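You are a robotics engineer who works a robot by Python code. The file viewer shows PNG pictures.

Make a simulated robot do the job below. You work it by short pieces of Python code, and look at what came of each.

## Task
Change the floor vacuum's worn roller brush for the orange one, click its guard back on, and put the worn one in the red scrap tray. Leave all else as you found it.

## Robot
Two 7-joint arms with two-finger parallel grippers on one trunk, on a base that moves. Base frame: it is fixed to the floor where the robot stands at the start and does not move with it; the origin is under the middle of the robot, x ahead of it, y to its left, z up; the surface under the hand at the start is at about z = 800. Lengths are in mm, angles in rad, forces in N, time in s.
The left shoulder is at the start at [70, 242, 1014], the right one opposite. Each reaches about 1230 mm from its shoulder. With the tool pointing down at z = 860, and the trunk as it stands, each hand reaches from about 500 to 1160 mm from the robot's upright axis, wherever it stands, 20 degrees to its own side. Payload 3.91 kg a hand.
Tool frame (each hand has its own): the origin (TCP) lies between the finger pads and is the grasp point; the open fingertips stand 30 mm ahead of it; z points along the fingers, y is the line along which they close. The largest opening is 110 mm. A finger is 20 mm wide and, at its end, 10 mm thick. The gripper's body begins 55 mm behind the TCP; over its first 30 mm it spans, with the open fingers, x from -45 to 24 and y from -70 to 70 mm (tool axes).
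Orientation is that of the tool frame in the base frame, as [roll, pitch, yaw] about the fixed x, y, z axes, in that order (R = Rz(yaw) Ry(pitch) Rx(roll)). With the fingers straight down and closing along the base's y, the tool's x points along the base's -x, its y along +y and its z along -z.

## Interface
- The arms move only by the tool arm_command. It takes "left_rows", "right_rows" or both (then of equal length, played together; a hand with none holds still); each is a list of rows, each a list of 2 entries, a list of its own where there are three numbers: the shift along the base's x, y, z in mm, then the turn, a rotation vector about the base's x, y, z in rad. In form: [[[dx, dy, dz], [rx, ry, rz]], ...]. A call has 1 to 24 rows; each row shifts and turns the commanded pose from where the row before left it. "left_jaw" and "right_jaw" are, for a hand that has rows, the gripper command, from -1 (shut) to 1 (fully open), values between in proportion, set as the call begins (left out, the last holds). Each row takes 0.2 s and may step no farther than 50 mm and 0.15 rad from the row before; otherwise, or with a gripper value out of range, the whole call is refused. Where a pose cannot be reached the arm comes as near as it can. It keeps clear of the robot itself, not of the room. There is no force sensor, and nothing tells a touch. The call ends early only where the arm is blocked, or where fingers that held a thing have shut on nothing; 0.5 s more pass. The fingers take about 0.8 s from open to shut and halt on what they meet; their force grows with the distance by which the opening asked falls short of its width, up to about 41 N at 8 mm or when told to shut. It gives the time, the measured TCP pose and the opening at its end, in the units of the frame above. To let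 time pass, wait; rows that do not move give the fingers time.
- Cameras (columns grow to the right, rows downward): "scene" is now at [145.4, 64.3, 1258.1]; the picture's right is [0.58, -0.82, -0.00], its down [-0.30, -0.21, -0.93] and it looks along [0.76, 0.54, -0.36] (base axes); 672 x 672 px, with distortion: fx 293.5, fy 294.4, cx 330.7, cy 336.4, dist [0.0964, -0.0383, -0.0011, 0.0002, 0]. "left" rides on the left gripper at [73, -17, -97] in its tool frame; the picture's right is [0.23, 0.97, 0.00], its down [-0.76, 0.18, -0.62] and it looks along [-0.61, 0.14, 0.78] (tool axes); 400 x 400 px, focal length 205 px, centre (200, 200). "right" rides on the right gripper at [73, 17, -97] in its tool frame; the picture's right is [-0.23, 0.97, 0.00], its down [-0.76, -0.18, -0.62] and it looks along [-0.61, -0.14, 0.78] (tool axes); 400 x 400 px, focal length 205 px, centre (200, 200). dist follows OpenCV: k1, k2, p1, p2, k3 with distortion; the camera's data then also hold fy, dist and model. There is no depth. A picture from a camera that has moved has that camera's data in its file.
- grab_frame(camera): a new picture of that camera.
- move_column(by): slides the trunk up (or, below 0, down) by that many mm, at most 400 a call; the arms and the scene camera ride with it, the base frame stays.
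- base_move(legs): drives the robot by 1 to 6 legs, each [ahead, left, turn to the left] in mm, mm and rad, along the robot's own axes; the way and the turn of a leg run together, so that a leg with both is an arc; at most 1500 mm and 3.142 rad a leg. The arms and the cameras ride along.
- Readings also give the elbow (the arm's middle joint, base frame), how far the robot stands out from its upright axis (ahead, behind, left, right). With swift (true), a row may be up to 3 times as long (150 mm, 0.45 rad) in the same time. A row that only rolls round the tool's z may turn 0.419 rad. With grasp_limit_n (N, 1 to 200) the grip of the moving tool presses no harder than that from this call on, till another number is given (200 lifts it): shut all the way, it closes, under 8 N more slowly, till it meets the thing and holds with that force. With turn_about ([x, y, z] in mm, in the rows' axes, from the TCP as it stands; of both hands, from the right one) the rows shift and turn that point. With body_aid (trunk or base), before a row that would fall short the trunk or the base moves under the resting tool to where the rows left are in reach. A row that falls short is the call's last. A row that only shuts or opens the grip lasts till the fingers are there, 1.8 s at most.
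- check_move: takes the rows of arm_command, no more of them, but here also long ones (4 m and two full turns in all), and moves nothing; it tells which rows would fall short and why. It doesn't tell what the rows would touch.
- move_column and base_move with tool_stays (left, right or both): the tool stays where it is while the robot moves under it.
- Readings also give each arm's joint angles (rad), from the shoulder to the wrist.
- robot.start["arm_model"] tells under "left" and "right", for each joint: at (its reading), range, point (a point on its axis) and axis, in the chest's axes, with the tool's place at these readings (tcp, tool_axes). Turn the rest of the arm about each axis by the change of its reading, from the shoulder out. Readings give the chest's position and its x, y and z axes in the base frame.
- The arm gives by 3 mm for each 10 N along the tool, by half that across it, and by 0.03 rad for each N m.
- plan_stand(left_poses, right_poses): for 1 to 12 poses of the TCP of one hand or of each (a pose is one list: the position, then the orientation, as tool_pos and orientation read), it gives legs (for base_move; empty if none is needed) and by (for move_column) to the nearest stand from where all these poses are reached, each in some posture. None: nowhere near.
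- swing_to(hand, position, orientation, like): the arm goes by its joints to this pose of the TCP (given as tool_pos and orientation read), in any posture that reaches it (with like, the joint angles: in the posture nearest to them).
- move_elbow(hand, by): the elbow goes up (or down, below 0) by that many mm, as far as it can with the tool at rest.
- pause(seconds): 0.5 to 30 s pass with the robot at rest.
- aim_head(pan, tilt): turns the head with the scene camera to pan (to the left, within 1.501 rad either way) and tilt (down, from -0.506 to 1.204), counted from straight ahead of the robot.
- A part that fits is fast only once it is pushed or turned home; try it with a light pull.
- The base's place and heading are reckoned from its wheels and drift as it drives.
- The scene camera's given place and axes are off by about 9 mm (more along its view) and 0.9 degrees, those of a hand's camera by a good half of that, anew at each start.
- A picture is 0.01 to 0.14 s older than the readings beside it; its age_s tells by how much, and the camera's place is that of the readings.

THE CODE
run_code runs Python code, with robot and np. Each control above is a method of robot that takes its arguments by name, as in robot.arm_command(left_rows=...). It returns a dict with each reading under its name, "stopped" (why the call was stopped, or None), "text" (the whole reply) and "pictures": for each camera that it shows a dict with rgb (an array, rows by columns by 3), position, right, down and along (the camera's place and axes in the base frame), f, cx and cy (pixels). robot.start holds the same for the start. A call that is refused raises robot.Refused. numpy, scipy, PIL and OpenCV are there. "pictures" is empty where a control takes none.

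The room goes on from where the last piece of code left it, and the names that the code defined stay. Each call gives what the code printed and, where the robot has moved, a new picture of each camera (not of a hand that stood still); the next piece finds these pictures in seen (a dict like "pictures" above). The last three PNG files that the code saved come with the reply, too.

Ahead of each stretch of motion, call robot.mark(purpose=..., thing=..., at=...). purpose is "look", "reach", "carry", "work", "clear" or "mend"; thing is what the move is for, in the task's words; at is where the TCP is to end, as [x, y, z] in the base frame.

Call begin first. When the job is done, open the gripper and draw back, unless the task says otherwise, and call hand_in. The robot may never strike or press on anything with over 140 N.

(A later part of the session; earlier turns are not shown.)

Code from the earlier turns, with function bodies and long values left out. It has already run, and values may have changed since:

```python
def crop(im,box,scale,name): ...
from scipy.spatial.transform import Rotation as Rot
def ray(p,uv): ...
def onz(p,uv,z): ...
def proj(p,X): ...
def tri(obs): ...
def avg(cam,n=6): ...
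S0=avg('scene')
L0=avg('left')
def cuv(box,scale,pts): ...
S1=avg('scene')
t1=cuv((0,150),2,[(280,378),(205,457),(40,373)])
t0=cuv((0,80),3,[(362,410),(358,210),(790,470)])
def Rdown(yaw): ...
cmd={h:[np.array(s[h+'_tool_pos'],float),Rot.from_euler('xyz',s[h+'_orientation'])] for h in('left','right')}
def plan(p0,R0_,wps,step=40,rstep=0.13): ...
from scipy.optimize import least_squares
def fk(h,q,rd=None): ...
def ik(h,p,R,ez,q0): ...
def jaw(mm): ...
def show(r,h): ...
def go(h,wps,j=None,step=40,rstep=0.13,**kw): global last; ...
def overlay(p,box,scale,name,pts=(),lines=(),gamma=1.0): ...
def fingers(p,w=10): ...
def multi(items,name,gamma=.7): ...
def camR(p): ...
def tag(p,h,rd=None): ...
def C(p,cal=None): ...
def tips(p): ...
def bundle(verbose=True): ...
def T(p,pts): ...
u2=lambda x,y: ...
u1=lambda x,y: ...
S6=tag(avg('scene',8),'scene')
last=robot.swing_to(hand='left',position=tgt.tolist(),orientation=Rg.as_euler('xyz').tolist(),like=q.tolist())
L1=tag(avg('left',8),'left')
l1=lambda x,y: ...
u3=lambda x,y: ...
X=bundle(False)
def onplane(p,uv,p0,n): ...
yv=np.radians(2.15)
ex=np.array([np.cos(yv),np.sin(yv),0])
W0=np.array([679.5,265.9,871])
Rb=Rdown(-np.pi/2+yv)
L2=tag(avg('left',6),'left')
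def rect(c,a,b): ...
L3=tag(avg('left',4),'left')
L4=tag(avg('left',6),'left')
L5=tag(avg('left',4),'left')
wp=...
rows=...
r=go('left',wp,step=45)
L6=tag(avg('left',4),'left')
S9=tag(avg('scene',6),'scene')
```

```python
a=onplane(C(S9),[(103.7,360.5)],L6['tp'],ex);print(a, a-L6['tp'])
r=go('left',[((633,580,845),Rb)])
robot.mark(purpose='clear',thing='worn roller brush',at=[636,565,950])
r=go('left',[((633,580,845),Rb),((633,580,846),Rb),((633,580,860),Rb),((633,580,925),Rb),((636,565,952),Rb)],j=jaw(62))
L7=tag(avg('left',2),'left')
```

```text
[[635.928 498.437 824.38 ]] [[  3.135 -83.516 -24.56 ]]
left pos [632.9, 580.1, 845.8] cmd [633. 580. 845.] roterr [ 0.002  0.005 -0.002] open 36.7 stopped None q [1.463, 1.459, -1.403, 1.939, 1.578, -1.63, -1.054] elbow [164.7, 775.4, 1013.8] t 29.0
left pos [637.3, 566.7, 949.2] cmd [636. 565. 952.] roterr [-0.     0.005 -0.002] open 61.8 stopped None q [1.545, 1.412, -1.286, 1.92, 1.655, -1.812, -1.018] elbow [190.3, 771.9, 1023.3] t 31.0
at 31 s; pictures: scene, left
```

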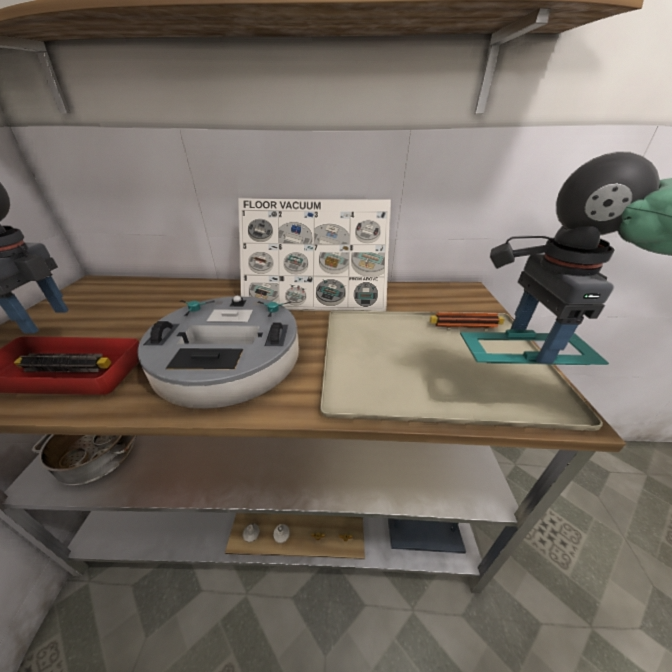

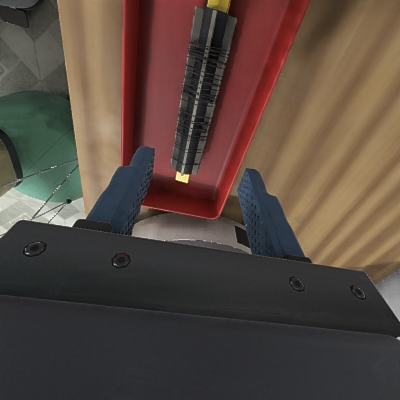

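```python
Rn=Rdown(-np.pi/2+np.radians(1.1))
robot.mark(purpose='reach',thing='orange roller brush',at=[841,-315,846])
r=go('left',[((646,520,964),Rb),((790,-60,965),Rb),((838,-285,958),Rn),((841,-308,950),Rn)],step=48)
L8=tag(avg('left',8),'left');print(L8['tp']);S10=tag(avg('scene',8),'scene')
overlay(C(L8),(100,0,300,230),5,'a.png',pts=[X['b0'],X['b1']],gamma=.8)
```

```text
left pos [844.9, -304.7, 949.3] cmd [ 841. -308.  950.] roterr [0.001 0.001 0.001] open 61.8 stopped None q [1.67, -0.134, -1.435, 1.005, 1.58, -1.721, -0.403] elbow [597.4, 132.4, 1072.6] t 36.1
[ 845.353 -306.06   951.061]
at 36 s; pictures: scene, left, a.png
```

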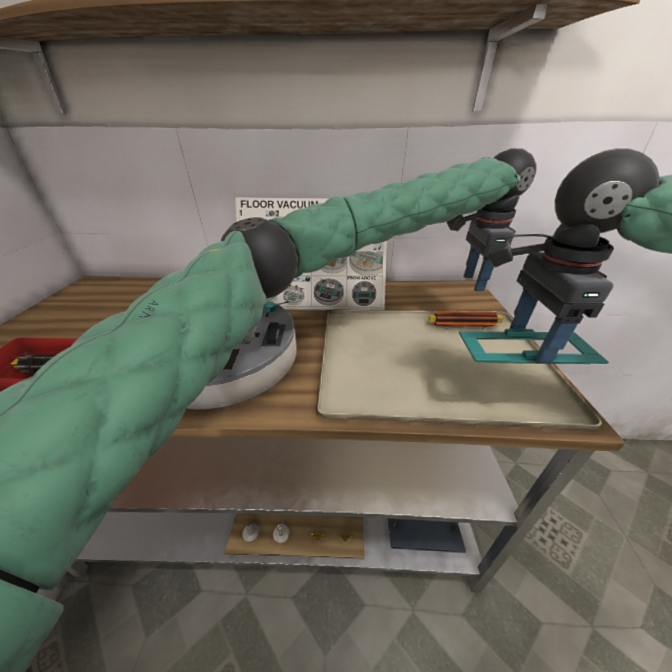

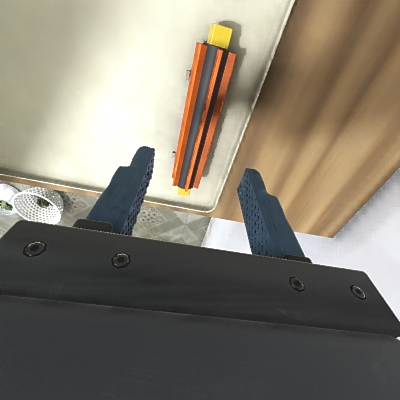

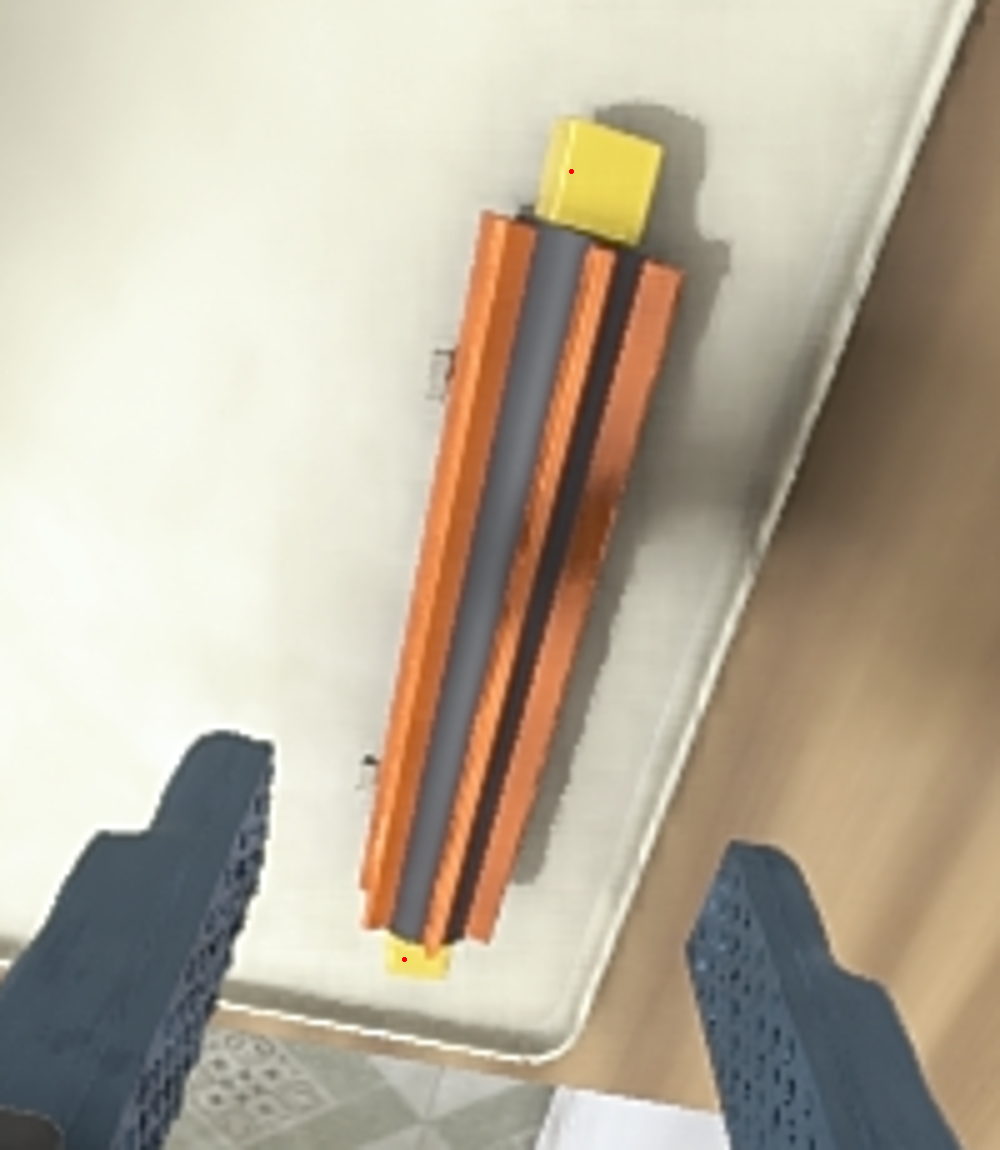

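```python
l8=lambda x,y:cuv((100,0),5,[(x,y)])[0]
r0=lambda x,y:cuv((40,150),8,[(x,y)])[0]
s1=lambda x,y:cuv((420,300),11,[(x,y)])[0]
def bp(k,d):
    a,y0,y1,Rf,t,yf=d
    if k[0]=='b': # block: sx, end(+-1 outer, +-0.5 inner), sz
        return np.array([k[1]*a,np.sign(k[2])*(y1 if abs(k[2])==1 else y0),k[3]*a])
    th=np.radians(k[1]);return np.array([Rf*np.sin(th)+k[3]*t*np.cos(th),k[2]*yf,Rf*np.cos(th)-k[3]*t*np.sin(th)])
def BR(x): return Rot.from_euler('yxz',[x[4],x[5],x[3]])
obs=[(L8,('b',-1,1,1),l8(572,118)),(L8,('b',1,1,1),l8(664,145)),(L8,('b',1,.5,1),l8(640,247)),(L8,('b',-1,.5,1),l8(550,223)),(L8,('b',-1,1,-1),l8(553,123)),
(L8,('f',0,1,-1),l8(594,246)),(L8,('f',0,1,1),l8(615,252)),(L8,('f',0,-1,0),l8(433,958)),
(L8,('f',-60,1,-1),l8(482,211)),(L8,('f',-60,1,1),l8(497,214)),(L8,('f',60,1,-1),l8(683,271)),
(L8,('f',-60,-1,-1),l8(362,925)),(L8,('f',60,-1,-1),l8(491,945)),(L8,('f',-120,-1,1),l8(360,888)),
(L8,('b',-1,-1,1),l8(385,971)),(L8,('b',1,-1,1),l8(446,981)),
(S1,('f',0,1,0),s1(200,135)),(S1,('f',0,-1,0),s1(864,147)),(S1,('f',-60,1,0),s1(212,204)),(S1,('f',-60,-1,0),s1(885,217)),(S1,('f',-120,1,0),s1(203,275)),(S1,('f',-120,-1,0),s1(866,287))]
def fitb(obs,x0,d0,dsig,xsig):
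    cs={id(p):C(p) if 'cam' in p else p for p,_,_ in obs}
    def f(v):
        x,d=v[:6],v[6:];R=BR(x)
        return np.concatenate([(proj(cs[id(p)],x[:3]+R.apply(bp(k,d)))[0]-uv)/(.8 if p.get('cam')=='scene' else .4) for p,k,uv in obs]+[(d-d0)/dsig,(x-x0)/xsig])
    o=least_squares(f,np.r_[x0,d0]);sd=np.sqrt(np.diag(np.linalg.inv(o.jac.T@o.jac)))
    print('pose',o.x[:3],np.degrees(o.x[3:6]),'dims',o.x[6:],'sd',sd[:3],np.degrees(sd[3:6]),'cost',o.cost);return o.x[:6],o.x[6:]
xb,db=fitb(obs,np.array([843,-315,822,.02,0,0]),np.array([8,73,87,19,1.7,72]),np.array([1,2,1.5,2,.5,2]),np.array([20,20,5,1,1,.003]))
def wire(x,d):
    R=BR(x);L=[]
    for e in(1,-1):
        for sz in(1,-1):L.append([bp(('b',a,b*e,sz),d) for a,b in((-1,1),(1,1),(1,.5),(-1,.5),(-1,1))])
    for th in(0,60,-60):L.append([bp(('f',th,a,b),d) for a,b in((1,1),(1,-1),(-1,-1),(-1,1),(1,1))])
    return [x[:3]+R.apply(l) for l in L]
overlay(C(L8),(150,10,260,210),6,'a.png',lines=wire(xb,db),gamma=1.3)
```

```text
pose [ 844.746 -311.356  822.187] [0.647 6.961 0.008] dims [ 7.958 73.611 87.019 19.802  1.722 72.47 ] sd [0.171 0.323 0.898] [0.086 0.666 0.161] cost 23.929359682496614
at 36 s; pictures: a.png
```

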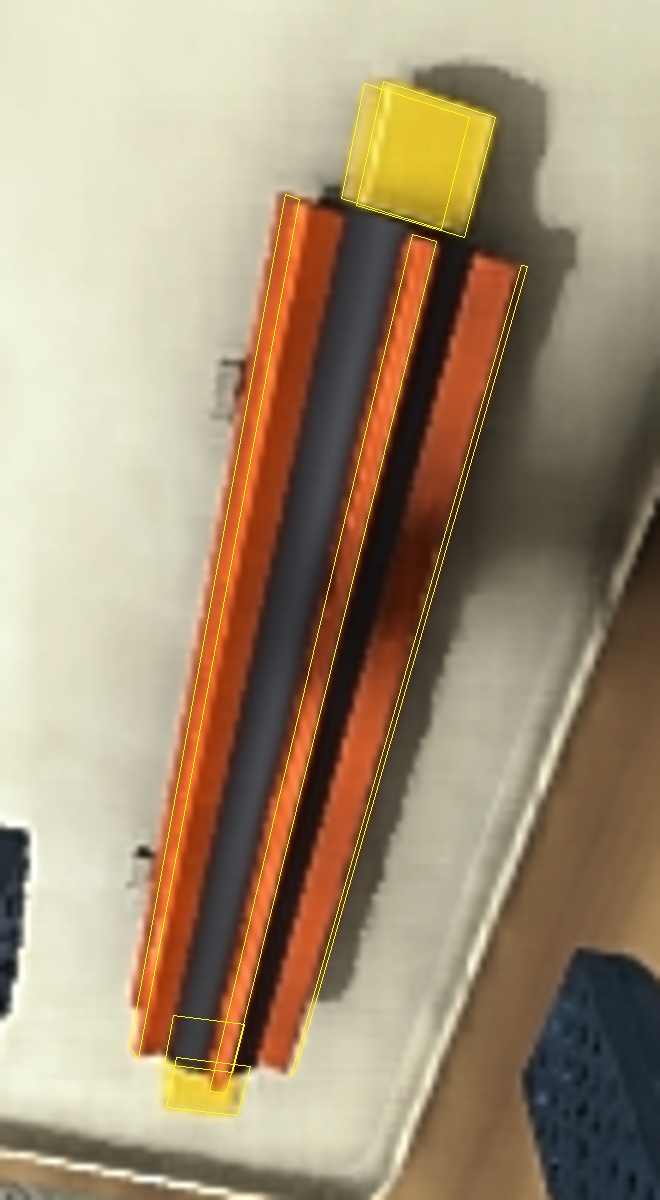

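```python
multi([(L8,(188,15,243,65),12),(L8,(162,160,212,205),12)],'a.png',gamma=1.4)
multi([(L6,(185,0,280,70),12)],'b.png',gamma=.6)
multi([(S9,(422,305,462,335),16),(S9,(475,305,515,335),16)],'c.png',gamma=.8)
```

```text
at 36 s; pictures: a.png, b.png, c.png
```

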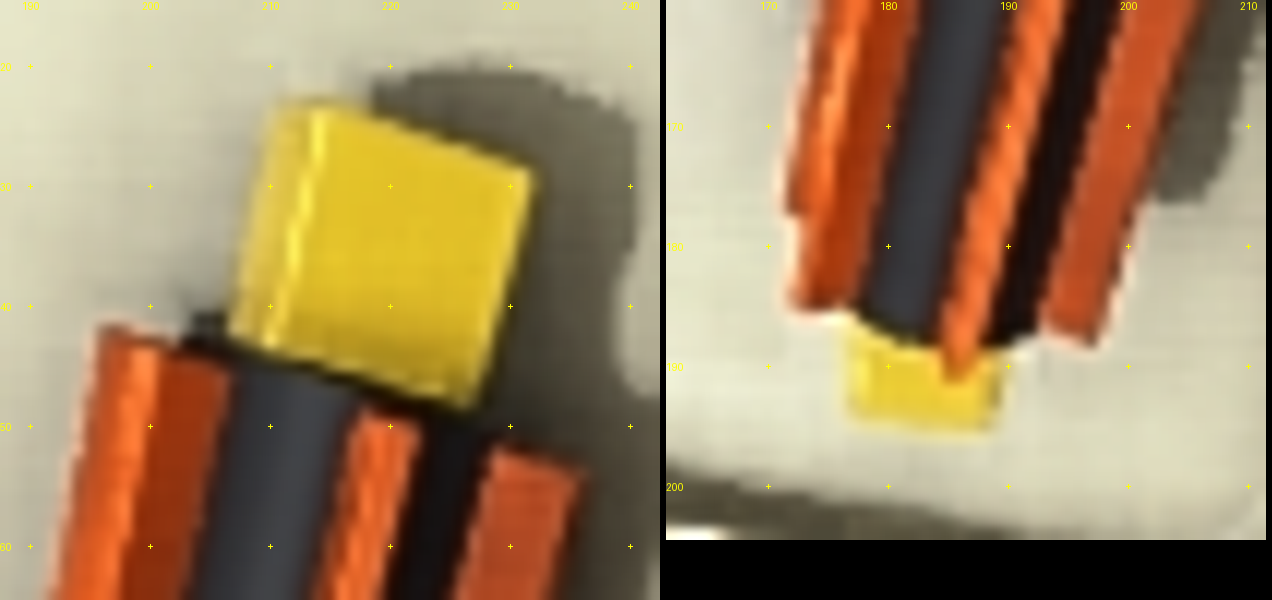

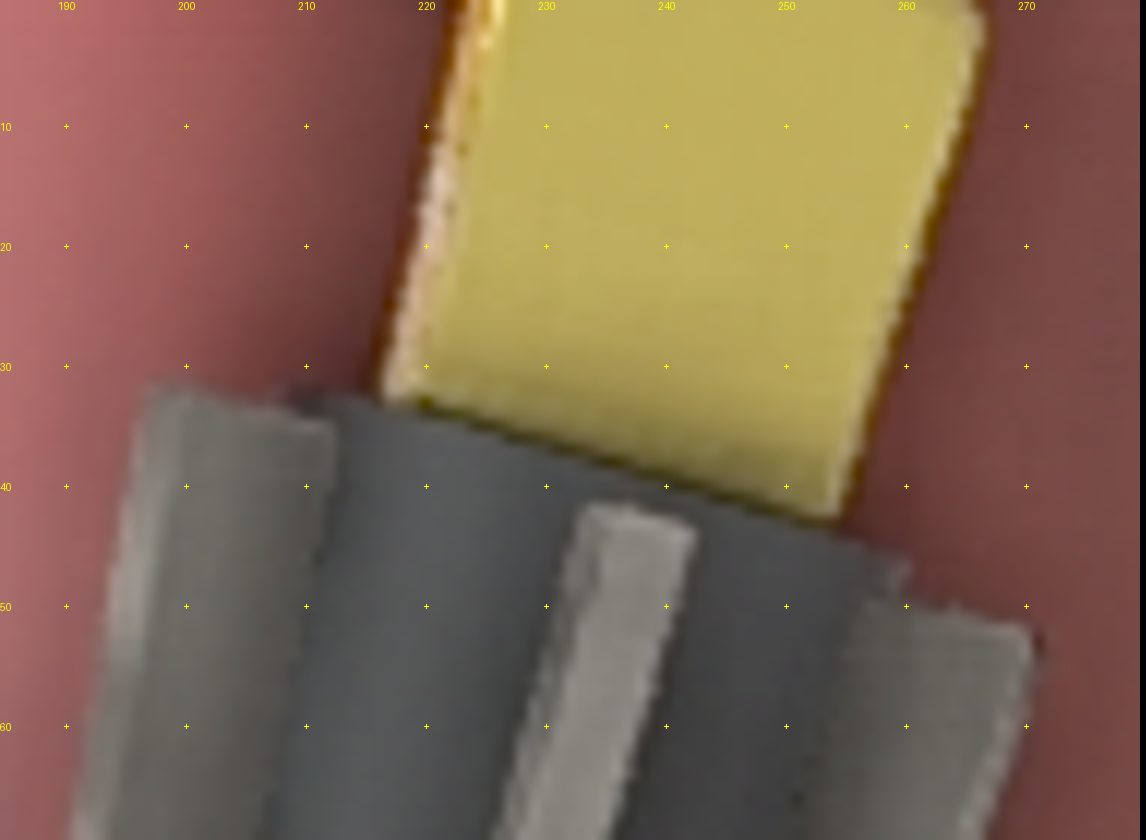

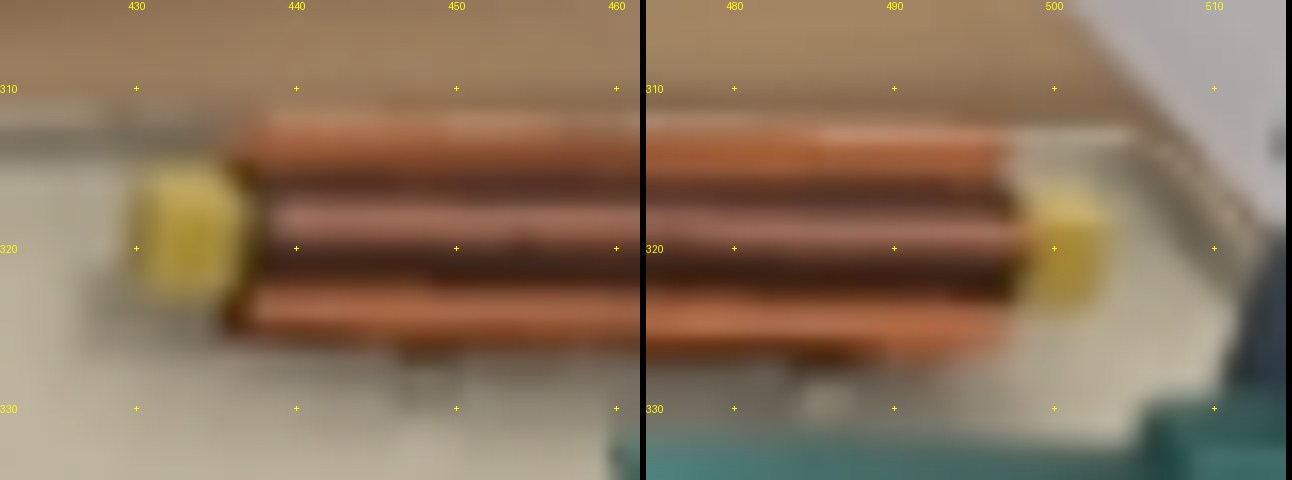

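```python
obs=[(L8,('b',-1,1,1),(214,22.6)),(L8,('b',1,1,1),(232.5,28.4)),(L8,('b',1,.5,1),(227.3,48.8)),(L8,('b',-1,.5,1),(209.5,43.5)),(L8,('b',-1,1,-1),(210.3,23)),(L8,('b',-1,.5,-1),(206.2,42.2)),
(L8,('f',0,1,-1),(218.2,48.6)),(L8,('f',0,1,1),(222.6,49.9)),(L8,('f',0,-1,0),(185.5,191.3)),
(L8,('f',-60,1,-1),(195.7,41.5)),(L8,('f',60,1,-1),(236.2,53.7)),
(L8,('f',-60,-1,-1),(171.6,184.6)),(L8,('f',60,-1,-1),(197.5,188.5)),(L8,('f',-120,-1,1),(171.2,177.3)),
(L8,('b',-1,-1,1),(176.4,194.3)),(L8,('b',1,-1,1),(188.6,195.6)),
(S9,('f',0,1,0),(437.3,311.8)),(S9,('f',0,-1,0),(497.2,312.6)),(S9,('f',-60,1,0),(438.6,318.1)),(S9,('f',-60,-1,0),(499.3,319.1)),(S9,('f',-120,1,0),(437.2,325.4)),(S9,('f',-120,-1,0),(497.3,326.4))]
xb,db=fitb(obs,np.array([843,-315,822,.02,0,0]),np.array([8,73,87,19,1.7,72]),np.array([1,2,1.5,2,.5,2]),np.array([20,20,5,1,1,.003]))
# worn brush seated, seen from L1 and L2
l2=lambda x,y:cuv((60,0),4,[(x,y)])[0]
obw=[(L1,('b',1,1,1),(225.8,29.7)),(L1,('b',1,.5,1),(221.7,48.2)),(L1,('f',0,1,0),(212.7,48.5)),(L1,('f',0,-1,0),(184.5,181.5)),(L1,('f',-60,1,-1),(195.3,42.3)),(L1,('f',60,1,-1),(229.5,52.3)),(L1,('f',-60,-1,-1),(172.3,176)),(L1,('f',60,-1,-1),(196.3,180.5)),(L1,('b',1,-1,1),(189,188)),
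(L2,('f',0,1,-1),l2(661,164)),(L2,('f',0,1,1),l2(685,170)),(L2,('f',0,-1,0),l2(485,930)),(L2,('f',-60,1,-1),l2(545,131)),(L2,('f',60,1,-1),l2(777,198)),(L2,('f',-60,-1,-1),l2(419,890)),(L2,('f',60,-1,-1),l2(551,912)),(L2,('b',1,1,1),l2(759,37)),(L2,('b',1,.5,1),l2(727,168)),
(S6,('f',0,0,0),(220,334.3))]
xw,dw=fitb(obw,np.array([679.5,266,852,yv,0,0]),db,np.array([1,2,1.5,2,.5,2]),np.array([20,20,5,1,1,.003]))
print('worn in tool',L4['tR'].inv().apply(xw[:3]-L4['tp']))
```

```text
pose [ 844.58  -311.551  821.934] [0.545 7.447 0.042] dims [ 7.985 74.031 87.567 19.769  1.932 72.663] sd [0.161 0.325 0.899] [0.086 0.629 0.16 ] cost 16.57634923528463
pose [679.263 266.551 852.843] [2.29  0.593 0.052] dims [ 8.106 73.706 87.123 18.678  1.362 72.135] sd [0.204 0.345 0.87 ] [0.074 0.708 0.163] cost 28.156555979193254
worn in tool [-0.243 -0.738 23.049]
at 36 s; pictures: none, as the robot has not moved
```

```python
Rn=Rot.from_euler('yz',np.radians([7,0.5]))*Rdown(-np.pi/2)
up=-Rn.apply([0,0,1]);off=np.array([3.,2,0])
gp=xb[:3]+23.5*up
robot.mark(purpose='reach',thing='orange roller brush',at=gp.round(1).tolist())
r=go('left',[(gp+32*up-off,Rn)],step=22)
L9=tag(avg('left',8),'left');print(L9['tp'],gp+32*up)
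overlay(C(L9),(130,0,290,250),5,'a.png',lines=wire(xb,db),gamma=1.3)
multi([(L9,(185,0,265,65),10),(L9,(160,205,210,245),10)],'b.png',gamma=1.2)
```

```text
left pos [849.9, -312.8, 876.2] cmd [ 848.344 -313.492  877.021] roterr [ 0.001 -0.002  0.002] open 61.8 stopped None q [1.588, -0.173, -1.456, 0.909, 1.616, -1.717, -0.464] elbow [595.6, 113.2, 1028.8] t 37.4
[ 851.542 -312.226  876.971] [ 851.344 -311.492  877.021]
at 37 s; pictures: scene, left, a.png, b.png
```

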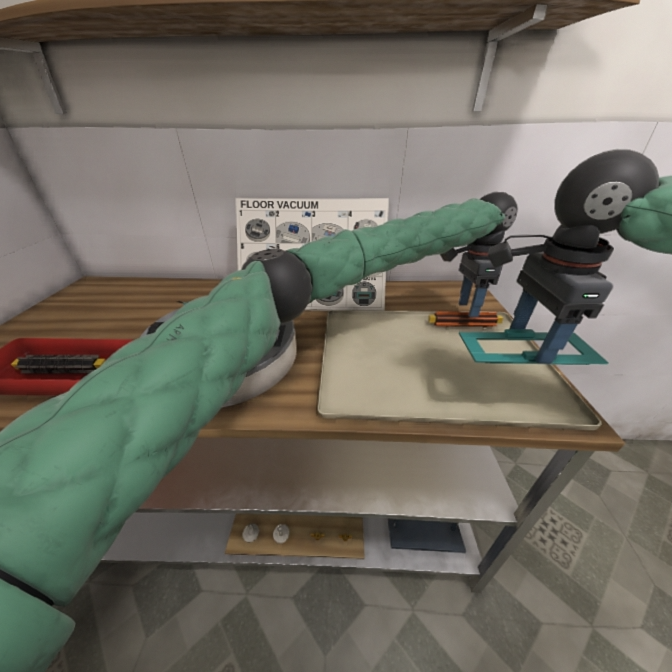

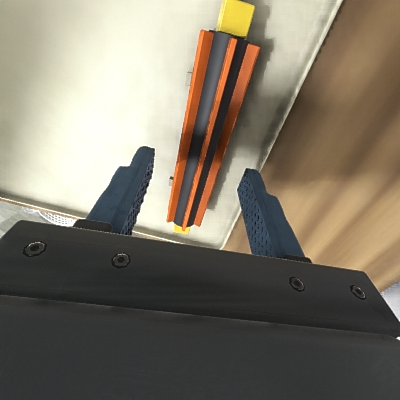

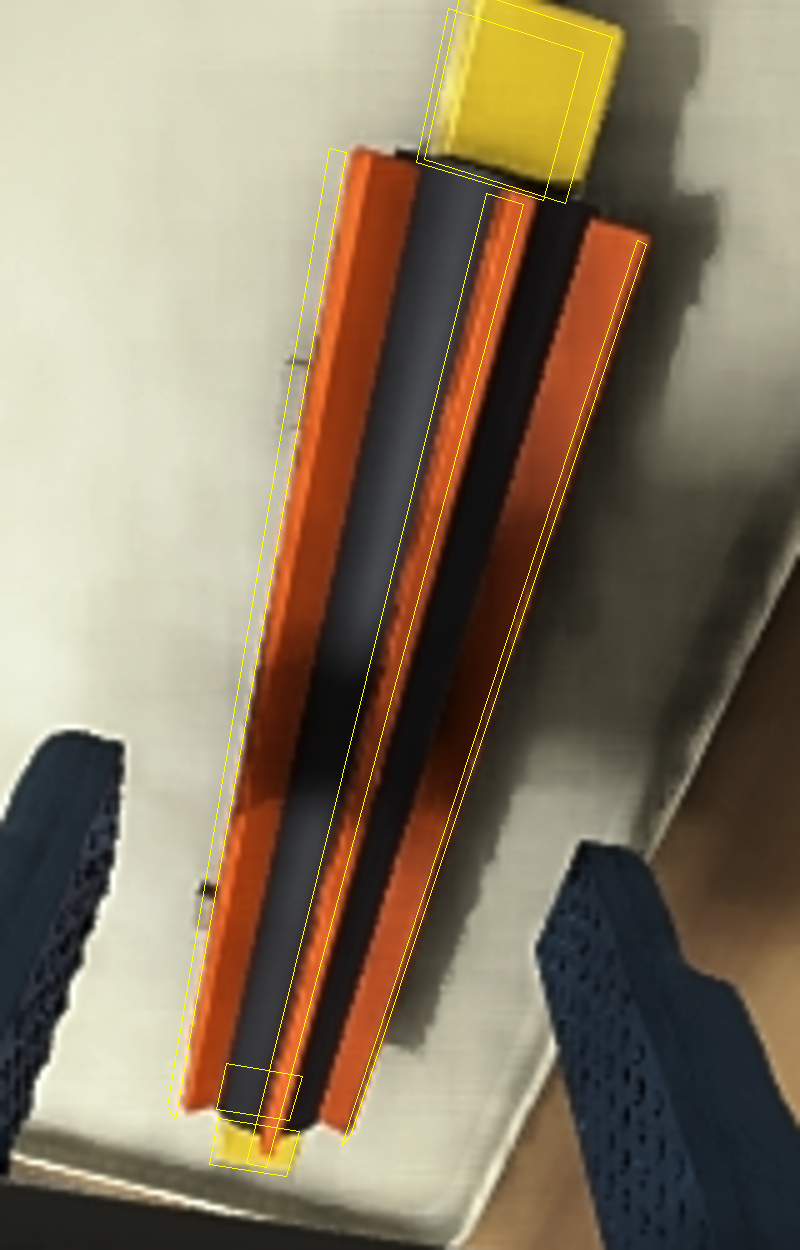

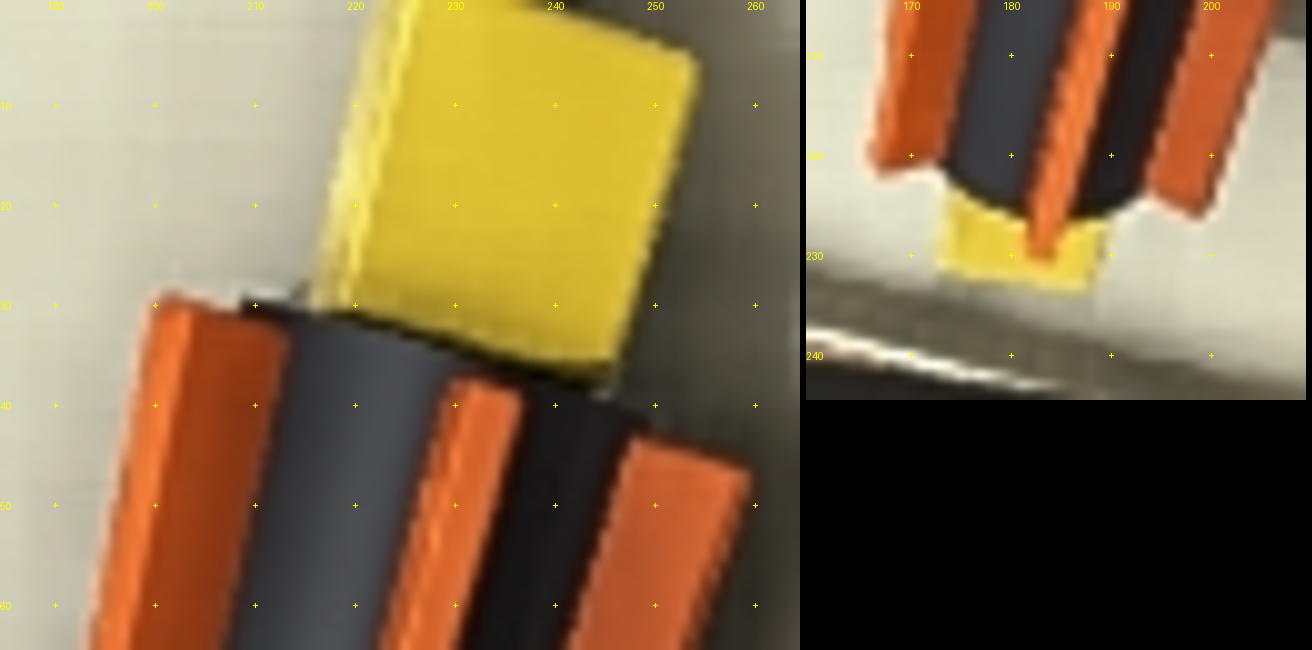

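```python
ob9=[(L9,('b',1,1,1),(255,5.2)),(L9,('f',0,1,-1),(230.5,37.2)),(L9,('f',0,1,1),(237,38.8)),(L9,('f',0,-1,0),(182.8,230.9)),
(L9,('f',-60,1,-1),(199.6,28.7)),(L9,('f',-60,1,1),(204,29.6)),(L9,('f',60,1,-1),(259.9,46.8)),(L9,('f',-60,-1,-1),(165.4,220.5)),(L9,('f',-60,-1,1),(166.8,222.4)),(L9,('f',60,-1,-1),(199.2,226.6)),
(L9,('b',-1,-1,1),(172.4,231.6)),(L9,('b',1,-1,1),(187.8,233.8))]
x9,d9=fitb(ob9,xb,np.array([8,73.8,87.2,19,1.8,72.3]),np.array([.3,1,.3,1,.5,.4]),np.array([20,20,8,1,1,.004]))
print('in tool',L9['tR'].inv().apply(x9[:3]-L9['tp']), np.degrees((BR(x9)*Rdown(-np.pi/2)*L9['tR'].inv()).as_rotvec()))
x89,d89=fitb(ob9+obs,xb,np.array([8,73.8,87.2,19,1.8,72.3]),np.array([.3,1,.3,1,.5,.4]),np.array([20,20,8,1,1,.004]))
x2,d2=fitb([o for o in obw if o[0] is L2],xw,np.array([8,73.8,87.2,19,1.8,72.3]),np.array([.3,1,.3,1,.5,.4]),np.array([20,20,8,1,1,.004]))
print('worn in tool at L2',L2['tR'].inv().apply(x2[:3]-L2['tp']), np.degrees((BR(x2)*Rdown(-np.pi/2)*L2['tR'].inv()).as_rotvec()))
```

```text
pose [ 845.836 -310.237  821.846] [ 0.412  8.417 -0.015] dims [ 7.782 73.8   87.292 19.053  1.687 72.144] sd [0.168 0.219 0.551] [0.068 0.679 0.204] cost 10.47427693894394
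in tool [ 2.069  0.916 55.409] [-0.029  1.588 -0.371]
pose [ 845.189 -311.438  819.777] [ 0.48   9.258 -0.149] dims [ 8.166 73.923 88.088 19.396  1.881 73.128] sd [0.108 0.169 0.433] [0.052 0.433 0.177] cost 136.825585882407
pose [679.169 266.602 852.869] [2.286 0.836 0.089] dims [ 8.052 73.854 87.245 18.733  1.427 72.2  ] sd [0.221 0.217 0.579] [0.096 0.777 0.215] cost 7.099999051343653
worn in tool at L2 [ 0.14  -0.738 55.487] [-0.206  0.79   0.127]
at 37 s; pictures: none, as the robot has not moved
```

```python
Rn=Rot.from_euler('yz',np.radians([8,0.3]))*Rdown(-np.pi/2)
up=-Rn.apply([0,0,1]);off=L9['tp']-cmd['left'][0];print(off)
gp=np.array([845.6,-310.3,821.8])+23.5*up
r=go('left',[(gp-off,Rn)],j=jaw(48),step=11)
r=go('left',[(gp-off,Rn)],j=-1)
L10=tag(avg('left',8),'left');print(L10['tp'],gp)
multi([(L10,(130,0,290,250),4),(L6,(130,0,290,250),4)],'a.png',gamma=.9)
multi([(L10,(185,0,280,70),12)],'b.png',gamma=1)
```

```text
[ 3.199  1.267 -0.05 ]
left pos [845.7, -311.2, 845.3] cmd [ 845.672 -311.549  845.121] roterr [ 0.002  0.001 -0.003] open 47.7 stopped None q [1.552, -0.168, -1.459, 0.92, 1.602, -1.709, -0.471] elbow [596.5, 118.5, 1009.7] t 38.5
left pos [845.6, -311.4, 845.5] cmd [ 845.672 -311.549  845.121] roterr [-0.     0.002 -0.001] open 36.9 stopped None q [1.55, -0.168, -1.457, 0.92, 1.602, -1.709, -0.473] elbow [597.1, 117.4, 1010.8] t 39.2
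[ 847.414 -309.801  847.359] [ 848.871 -310.283  845.071]
at 39 s; pictures: scene, left, a.png, b.png
```

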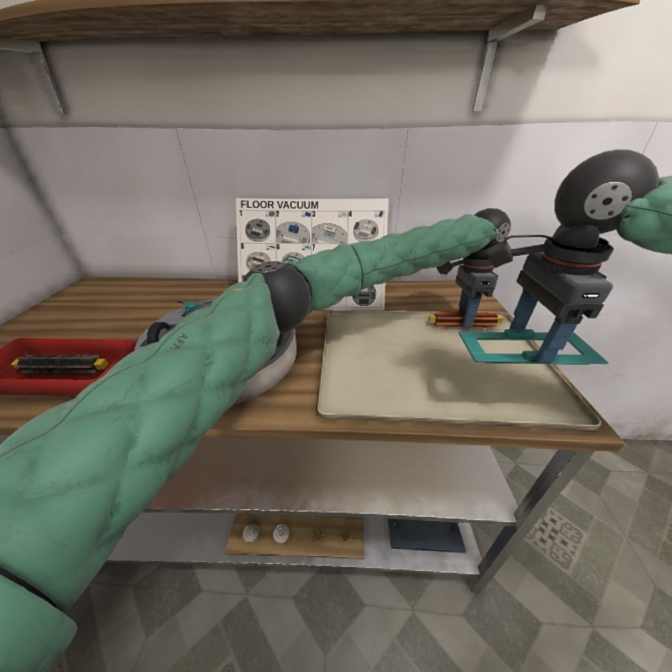

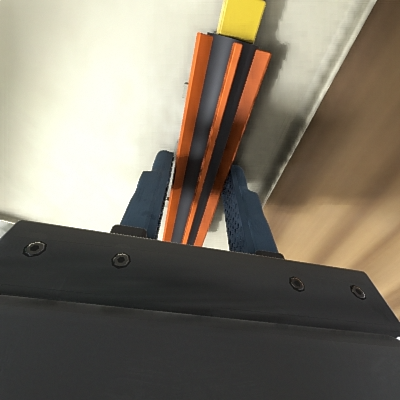

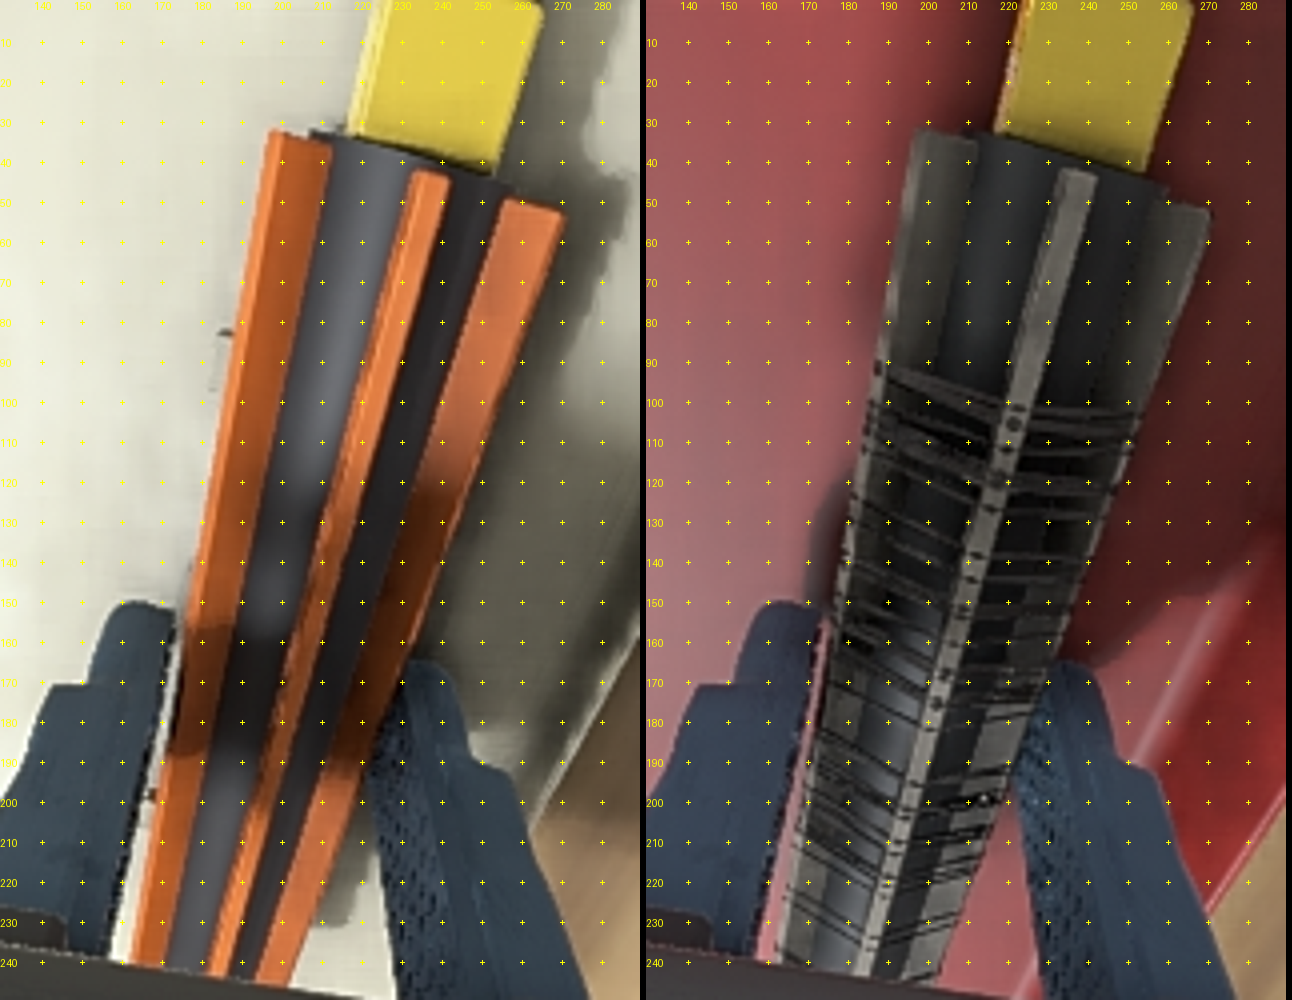

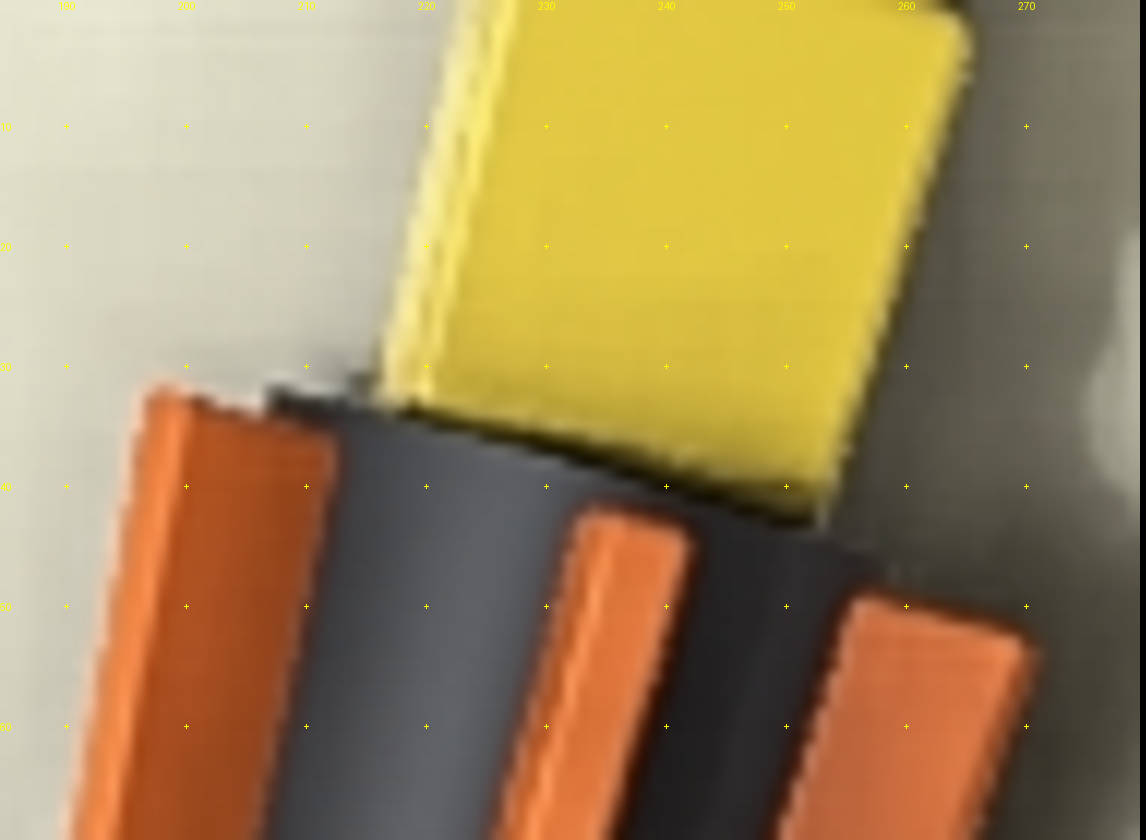

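```python
robot.mark(purpose='carry',thing='orange roller brush to the floor vacuum',at=[679.3,265.9,875])
p=cmd['left'][0]
wp=[(p+[0,0,20],Rn,20),(p+[-3,5,65],Rn),((832,-275,940),Rot.from_euler('yz',np.radians([6,0.5]))*Rdown(-np.pi/2)),((745,40,968),Rb),((686,240,965),Rb),((679.3,265.9,945),Rb),((679.3,265.9,908),Rb,13)]
r=go('left',wp,step=47)
L11=tag(avg('left',8),'left');print(L11['tp']);S11=tag(avg('scene',6),'scene')
multi([(L11,(100,0,330,250),3),(L2,(100,0,330,250),3)],'a.png',gamma=.8)
multi([(L11,(155,0,300,70),9)],'b.png',gamma=.8)
multi([(L2,(155,0,300,70),9)],'c.png',gamma=.8)
```

```text
left pos [825.3, -236.4, 945.0] cmd [679.3 265.9 908. ] roterr [-0.     0.096 -0.025] open 0.1 stopped stopped in row 4 (left hand): the held thing left the tool; the commanded pose is now the measured one q [1.644, 0.003, -1.412, 1.176, 1.66, -1.773, -0.365] elbow [608.0, 203.9, 1057.7] t 40.9
t: 40.9
left_tool_pos: [825.3, -236.4, 945.0]
left_orientation: [-3.046, -0.002, 1.583]
left_opening: 0.1
left_joint angles: [1.644, 0.003, -1.412, 1.176, 1.66, -1.773, -0.365]
left_elbow: [608.0, 203.9, 1057.7]
right_tool_pos: [582.7, -299.6, 966.7]
right_orientation: [3.139, 0.0, 1.601]
right_opening: 69.7
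right_joint angles: [1.843, 1.145, -1.546, 2.231, -1.323, 1.716, -0.497]
right_elbow: [320.3, -719.4, 1084.7]
left joints allow a turn about the tool's z of: [2.618, -3.316]
trunk travel left (down, up): [-458.0, 482.0]
robot x, y, heading: [0.1, 0.8, -0.001]
stands out: [897.0, 270.0, 308.0, 805.0]
chest position: [9.8, -2.9, 1011.4]
chest axes: [[1.0, 0.0004, -0.0099], [-0.0004, 1.0, 0.004], [0.0099, -0.004, 0.9999]]
head pan, tilt: [0.052, 0.6]
stopped in row 4 (left hand): the held thing left the tool; the commanded pose is now the measured one
[ 825.986 -236.292  947.034]
at 41 s; pictures: scene, left, a.png, b.png, c.png
```

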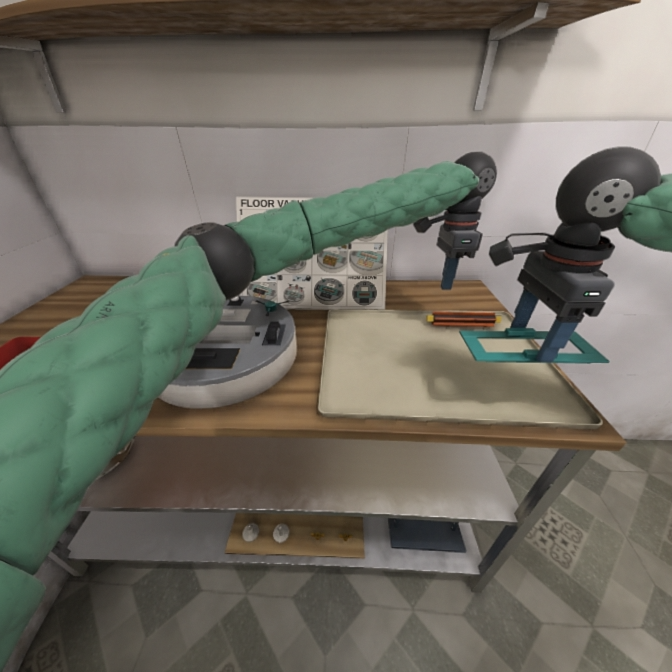

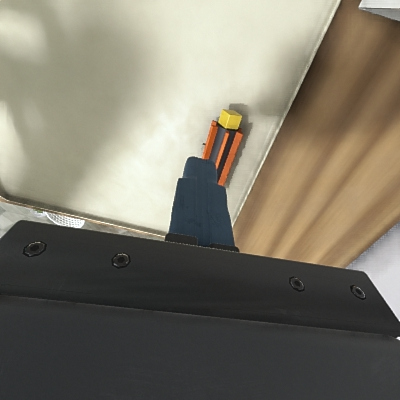

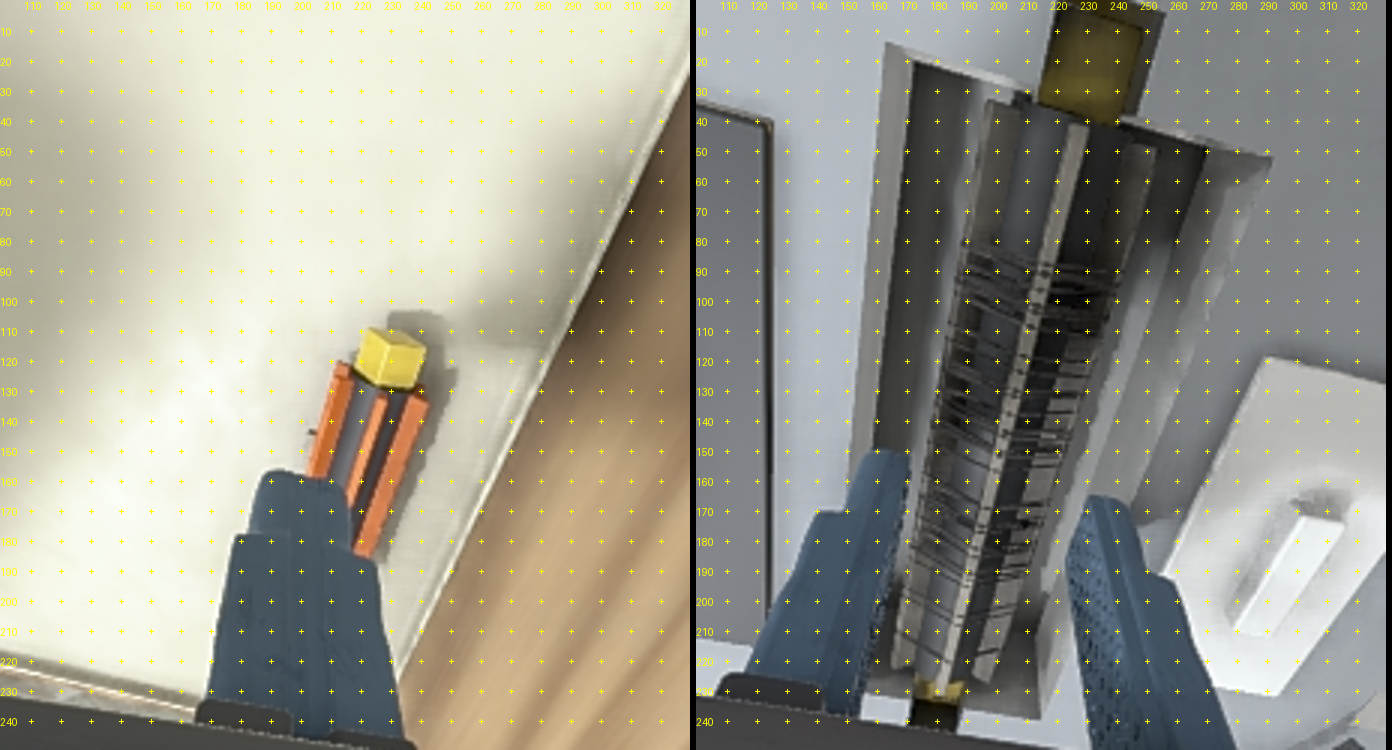

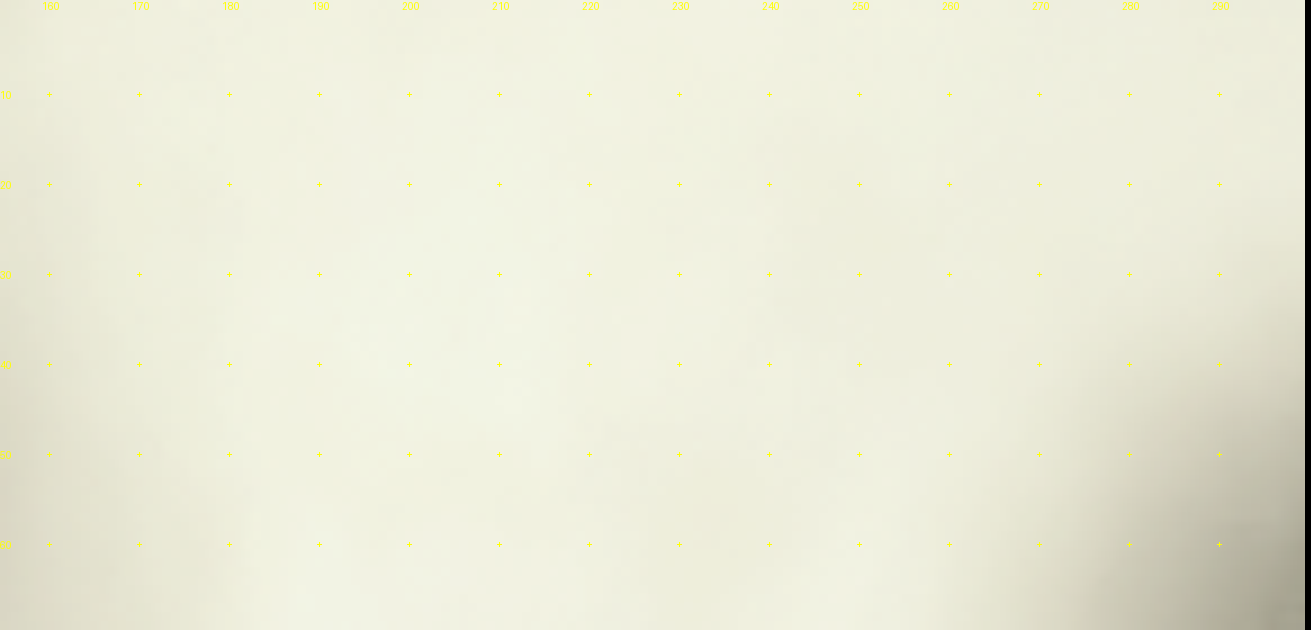

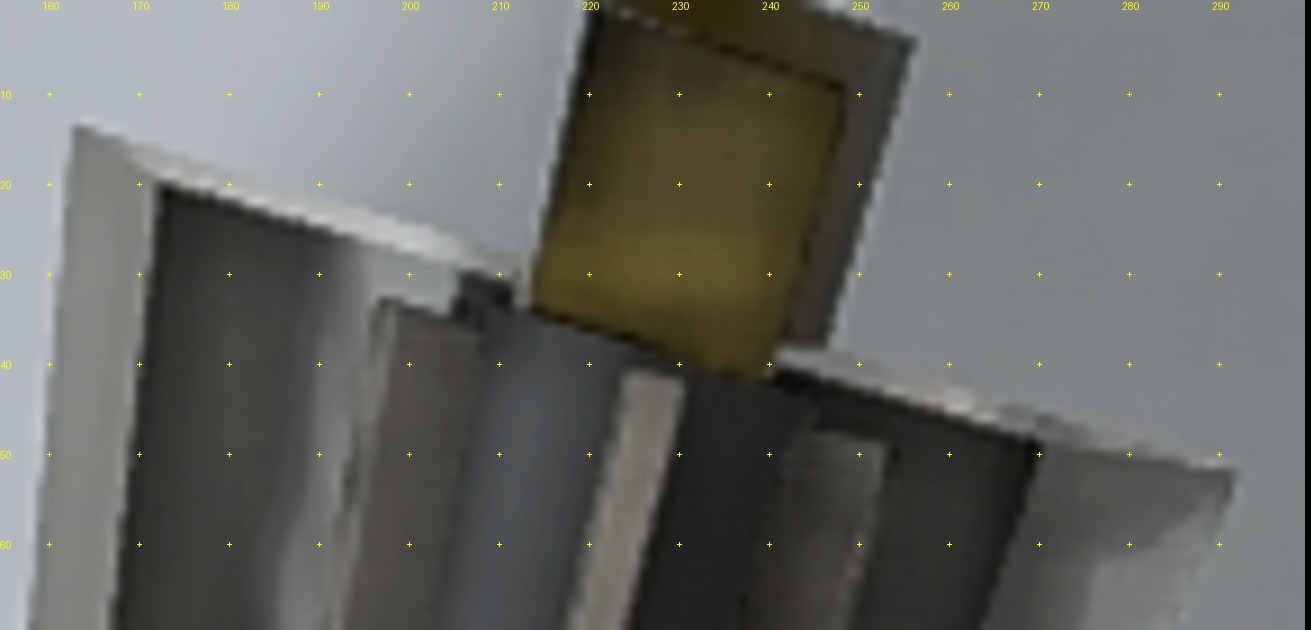

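```python
cmd['left']=[np.array(last['left_tool_pos'],float),Rot.from_euler('xyz',last['left_orientation'])]
L11=tag(avg('left',8),'left');S11=tag(avg('scene',8),'scene')
multi([(L11,(195,98,260,168),14)],'a.png',gamma=1.4)
multi([(S11,(420,303,510,335),14)],'b.png',gamma=.8)
multi([(S10,(420,303,510,335),14)],'c.png',gamma=.8)
```

```text
at 41 s; pictures: a.png, b.png, c.png
```

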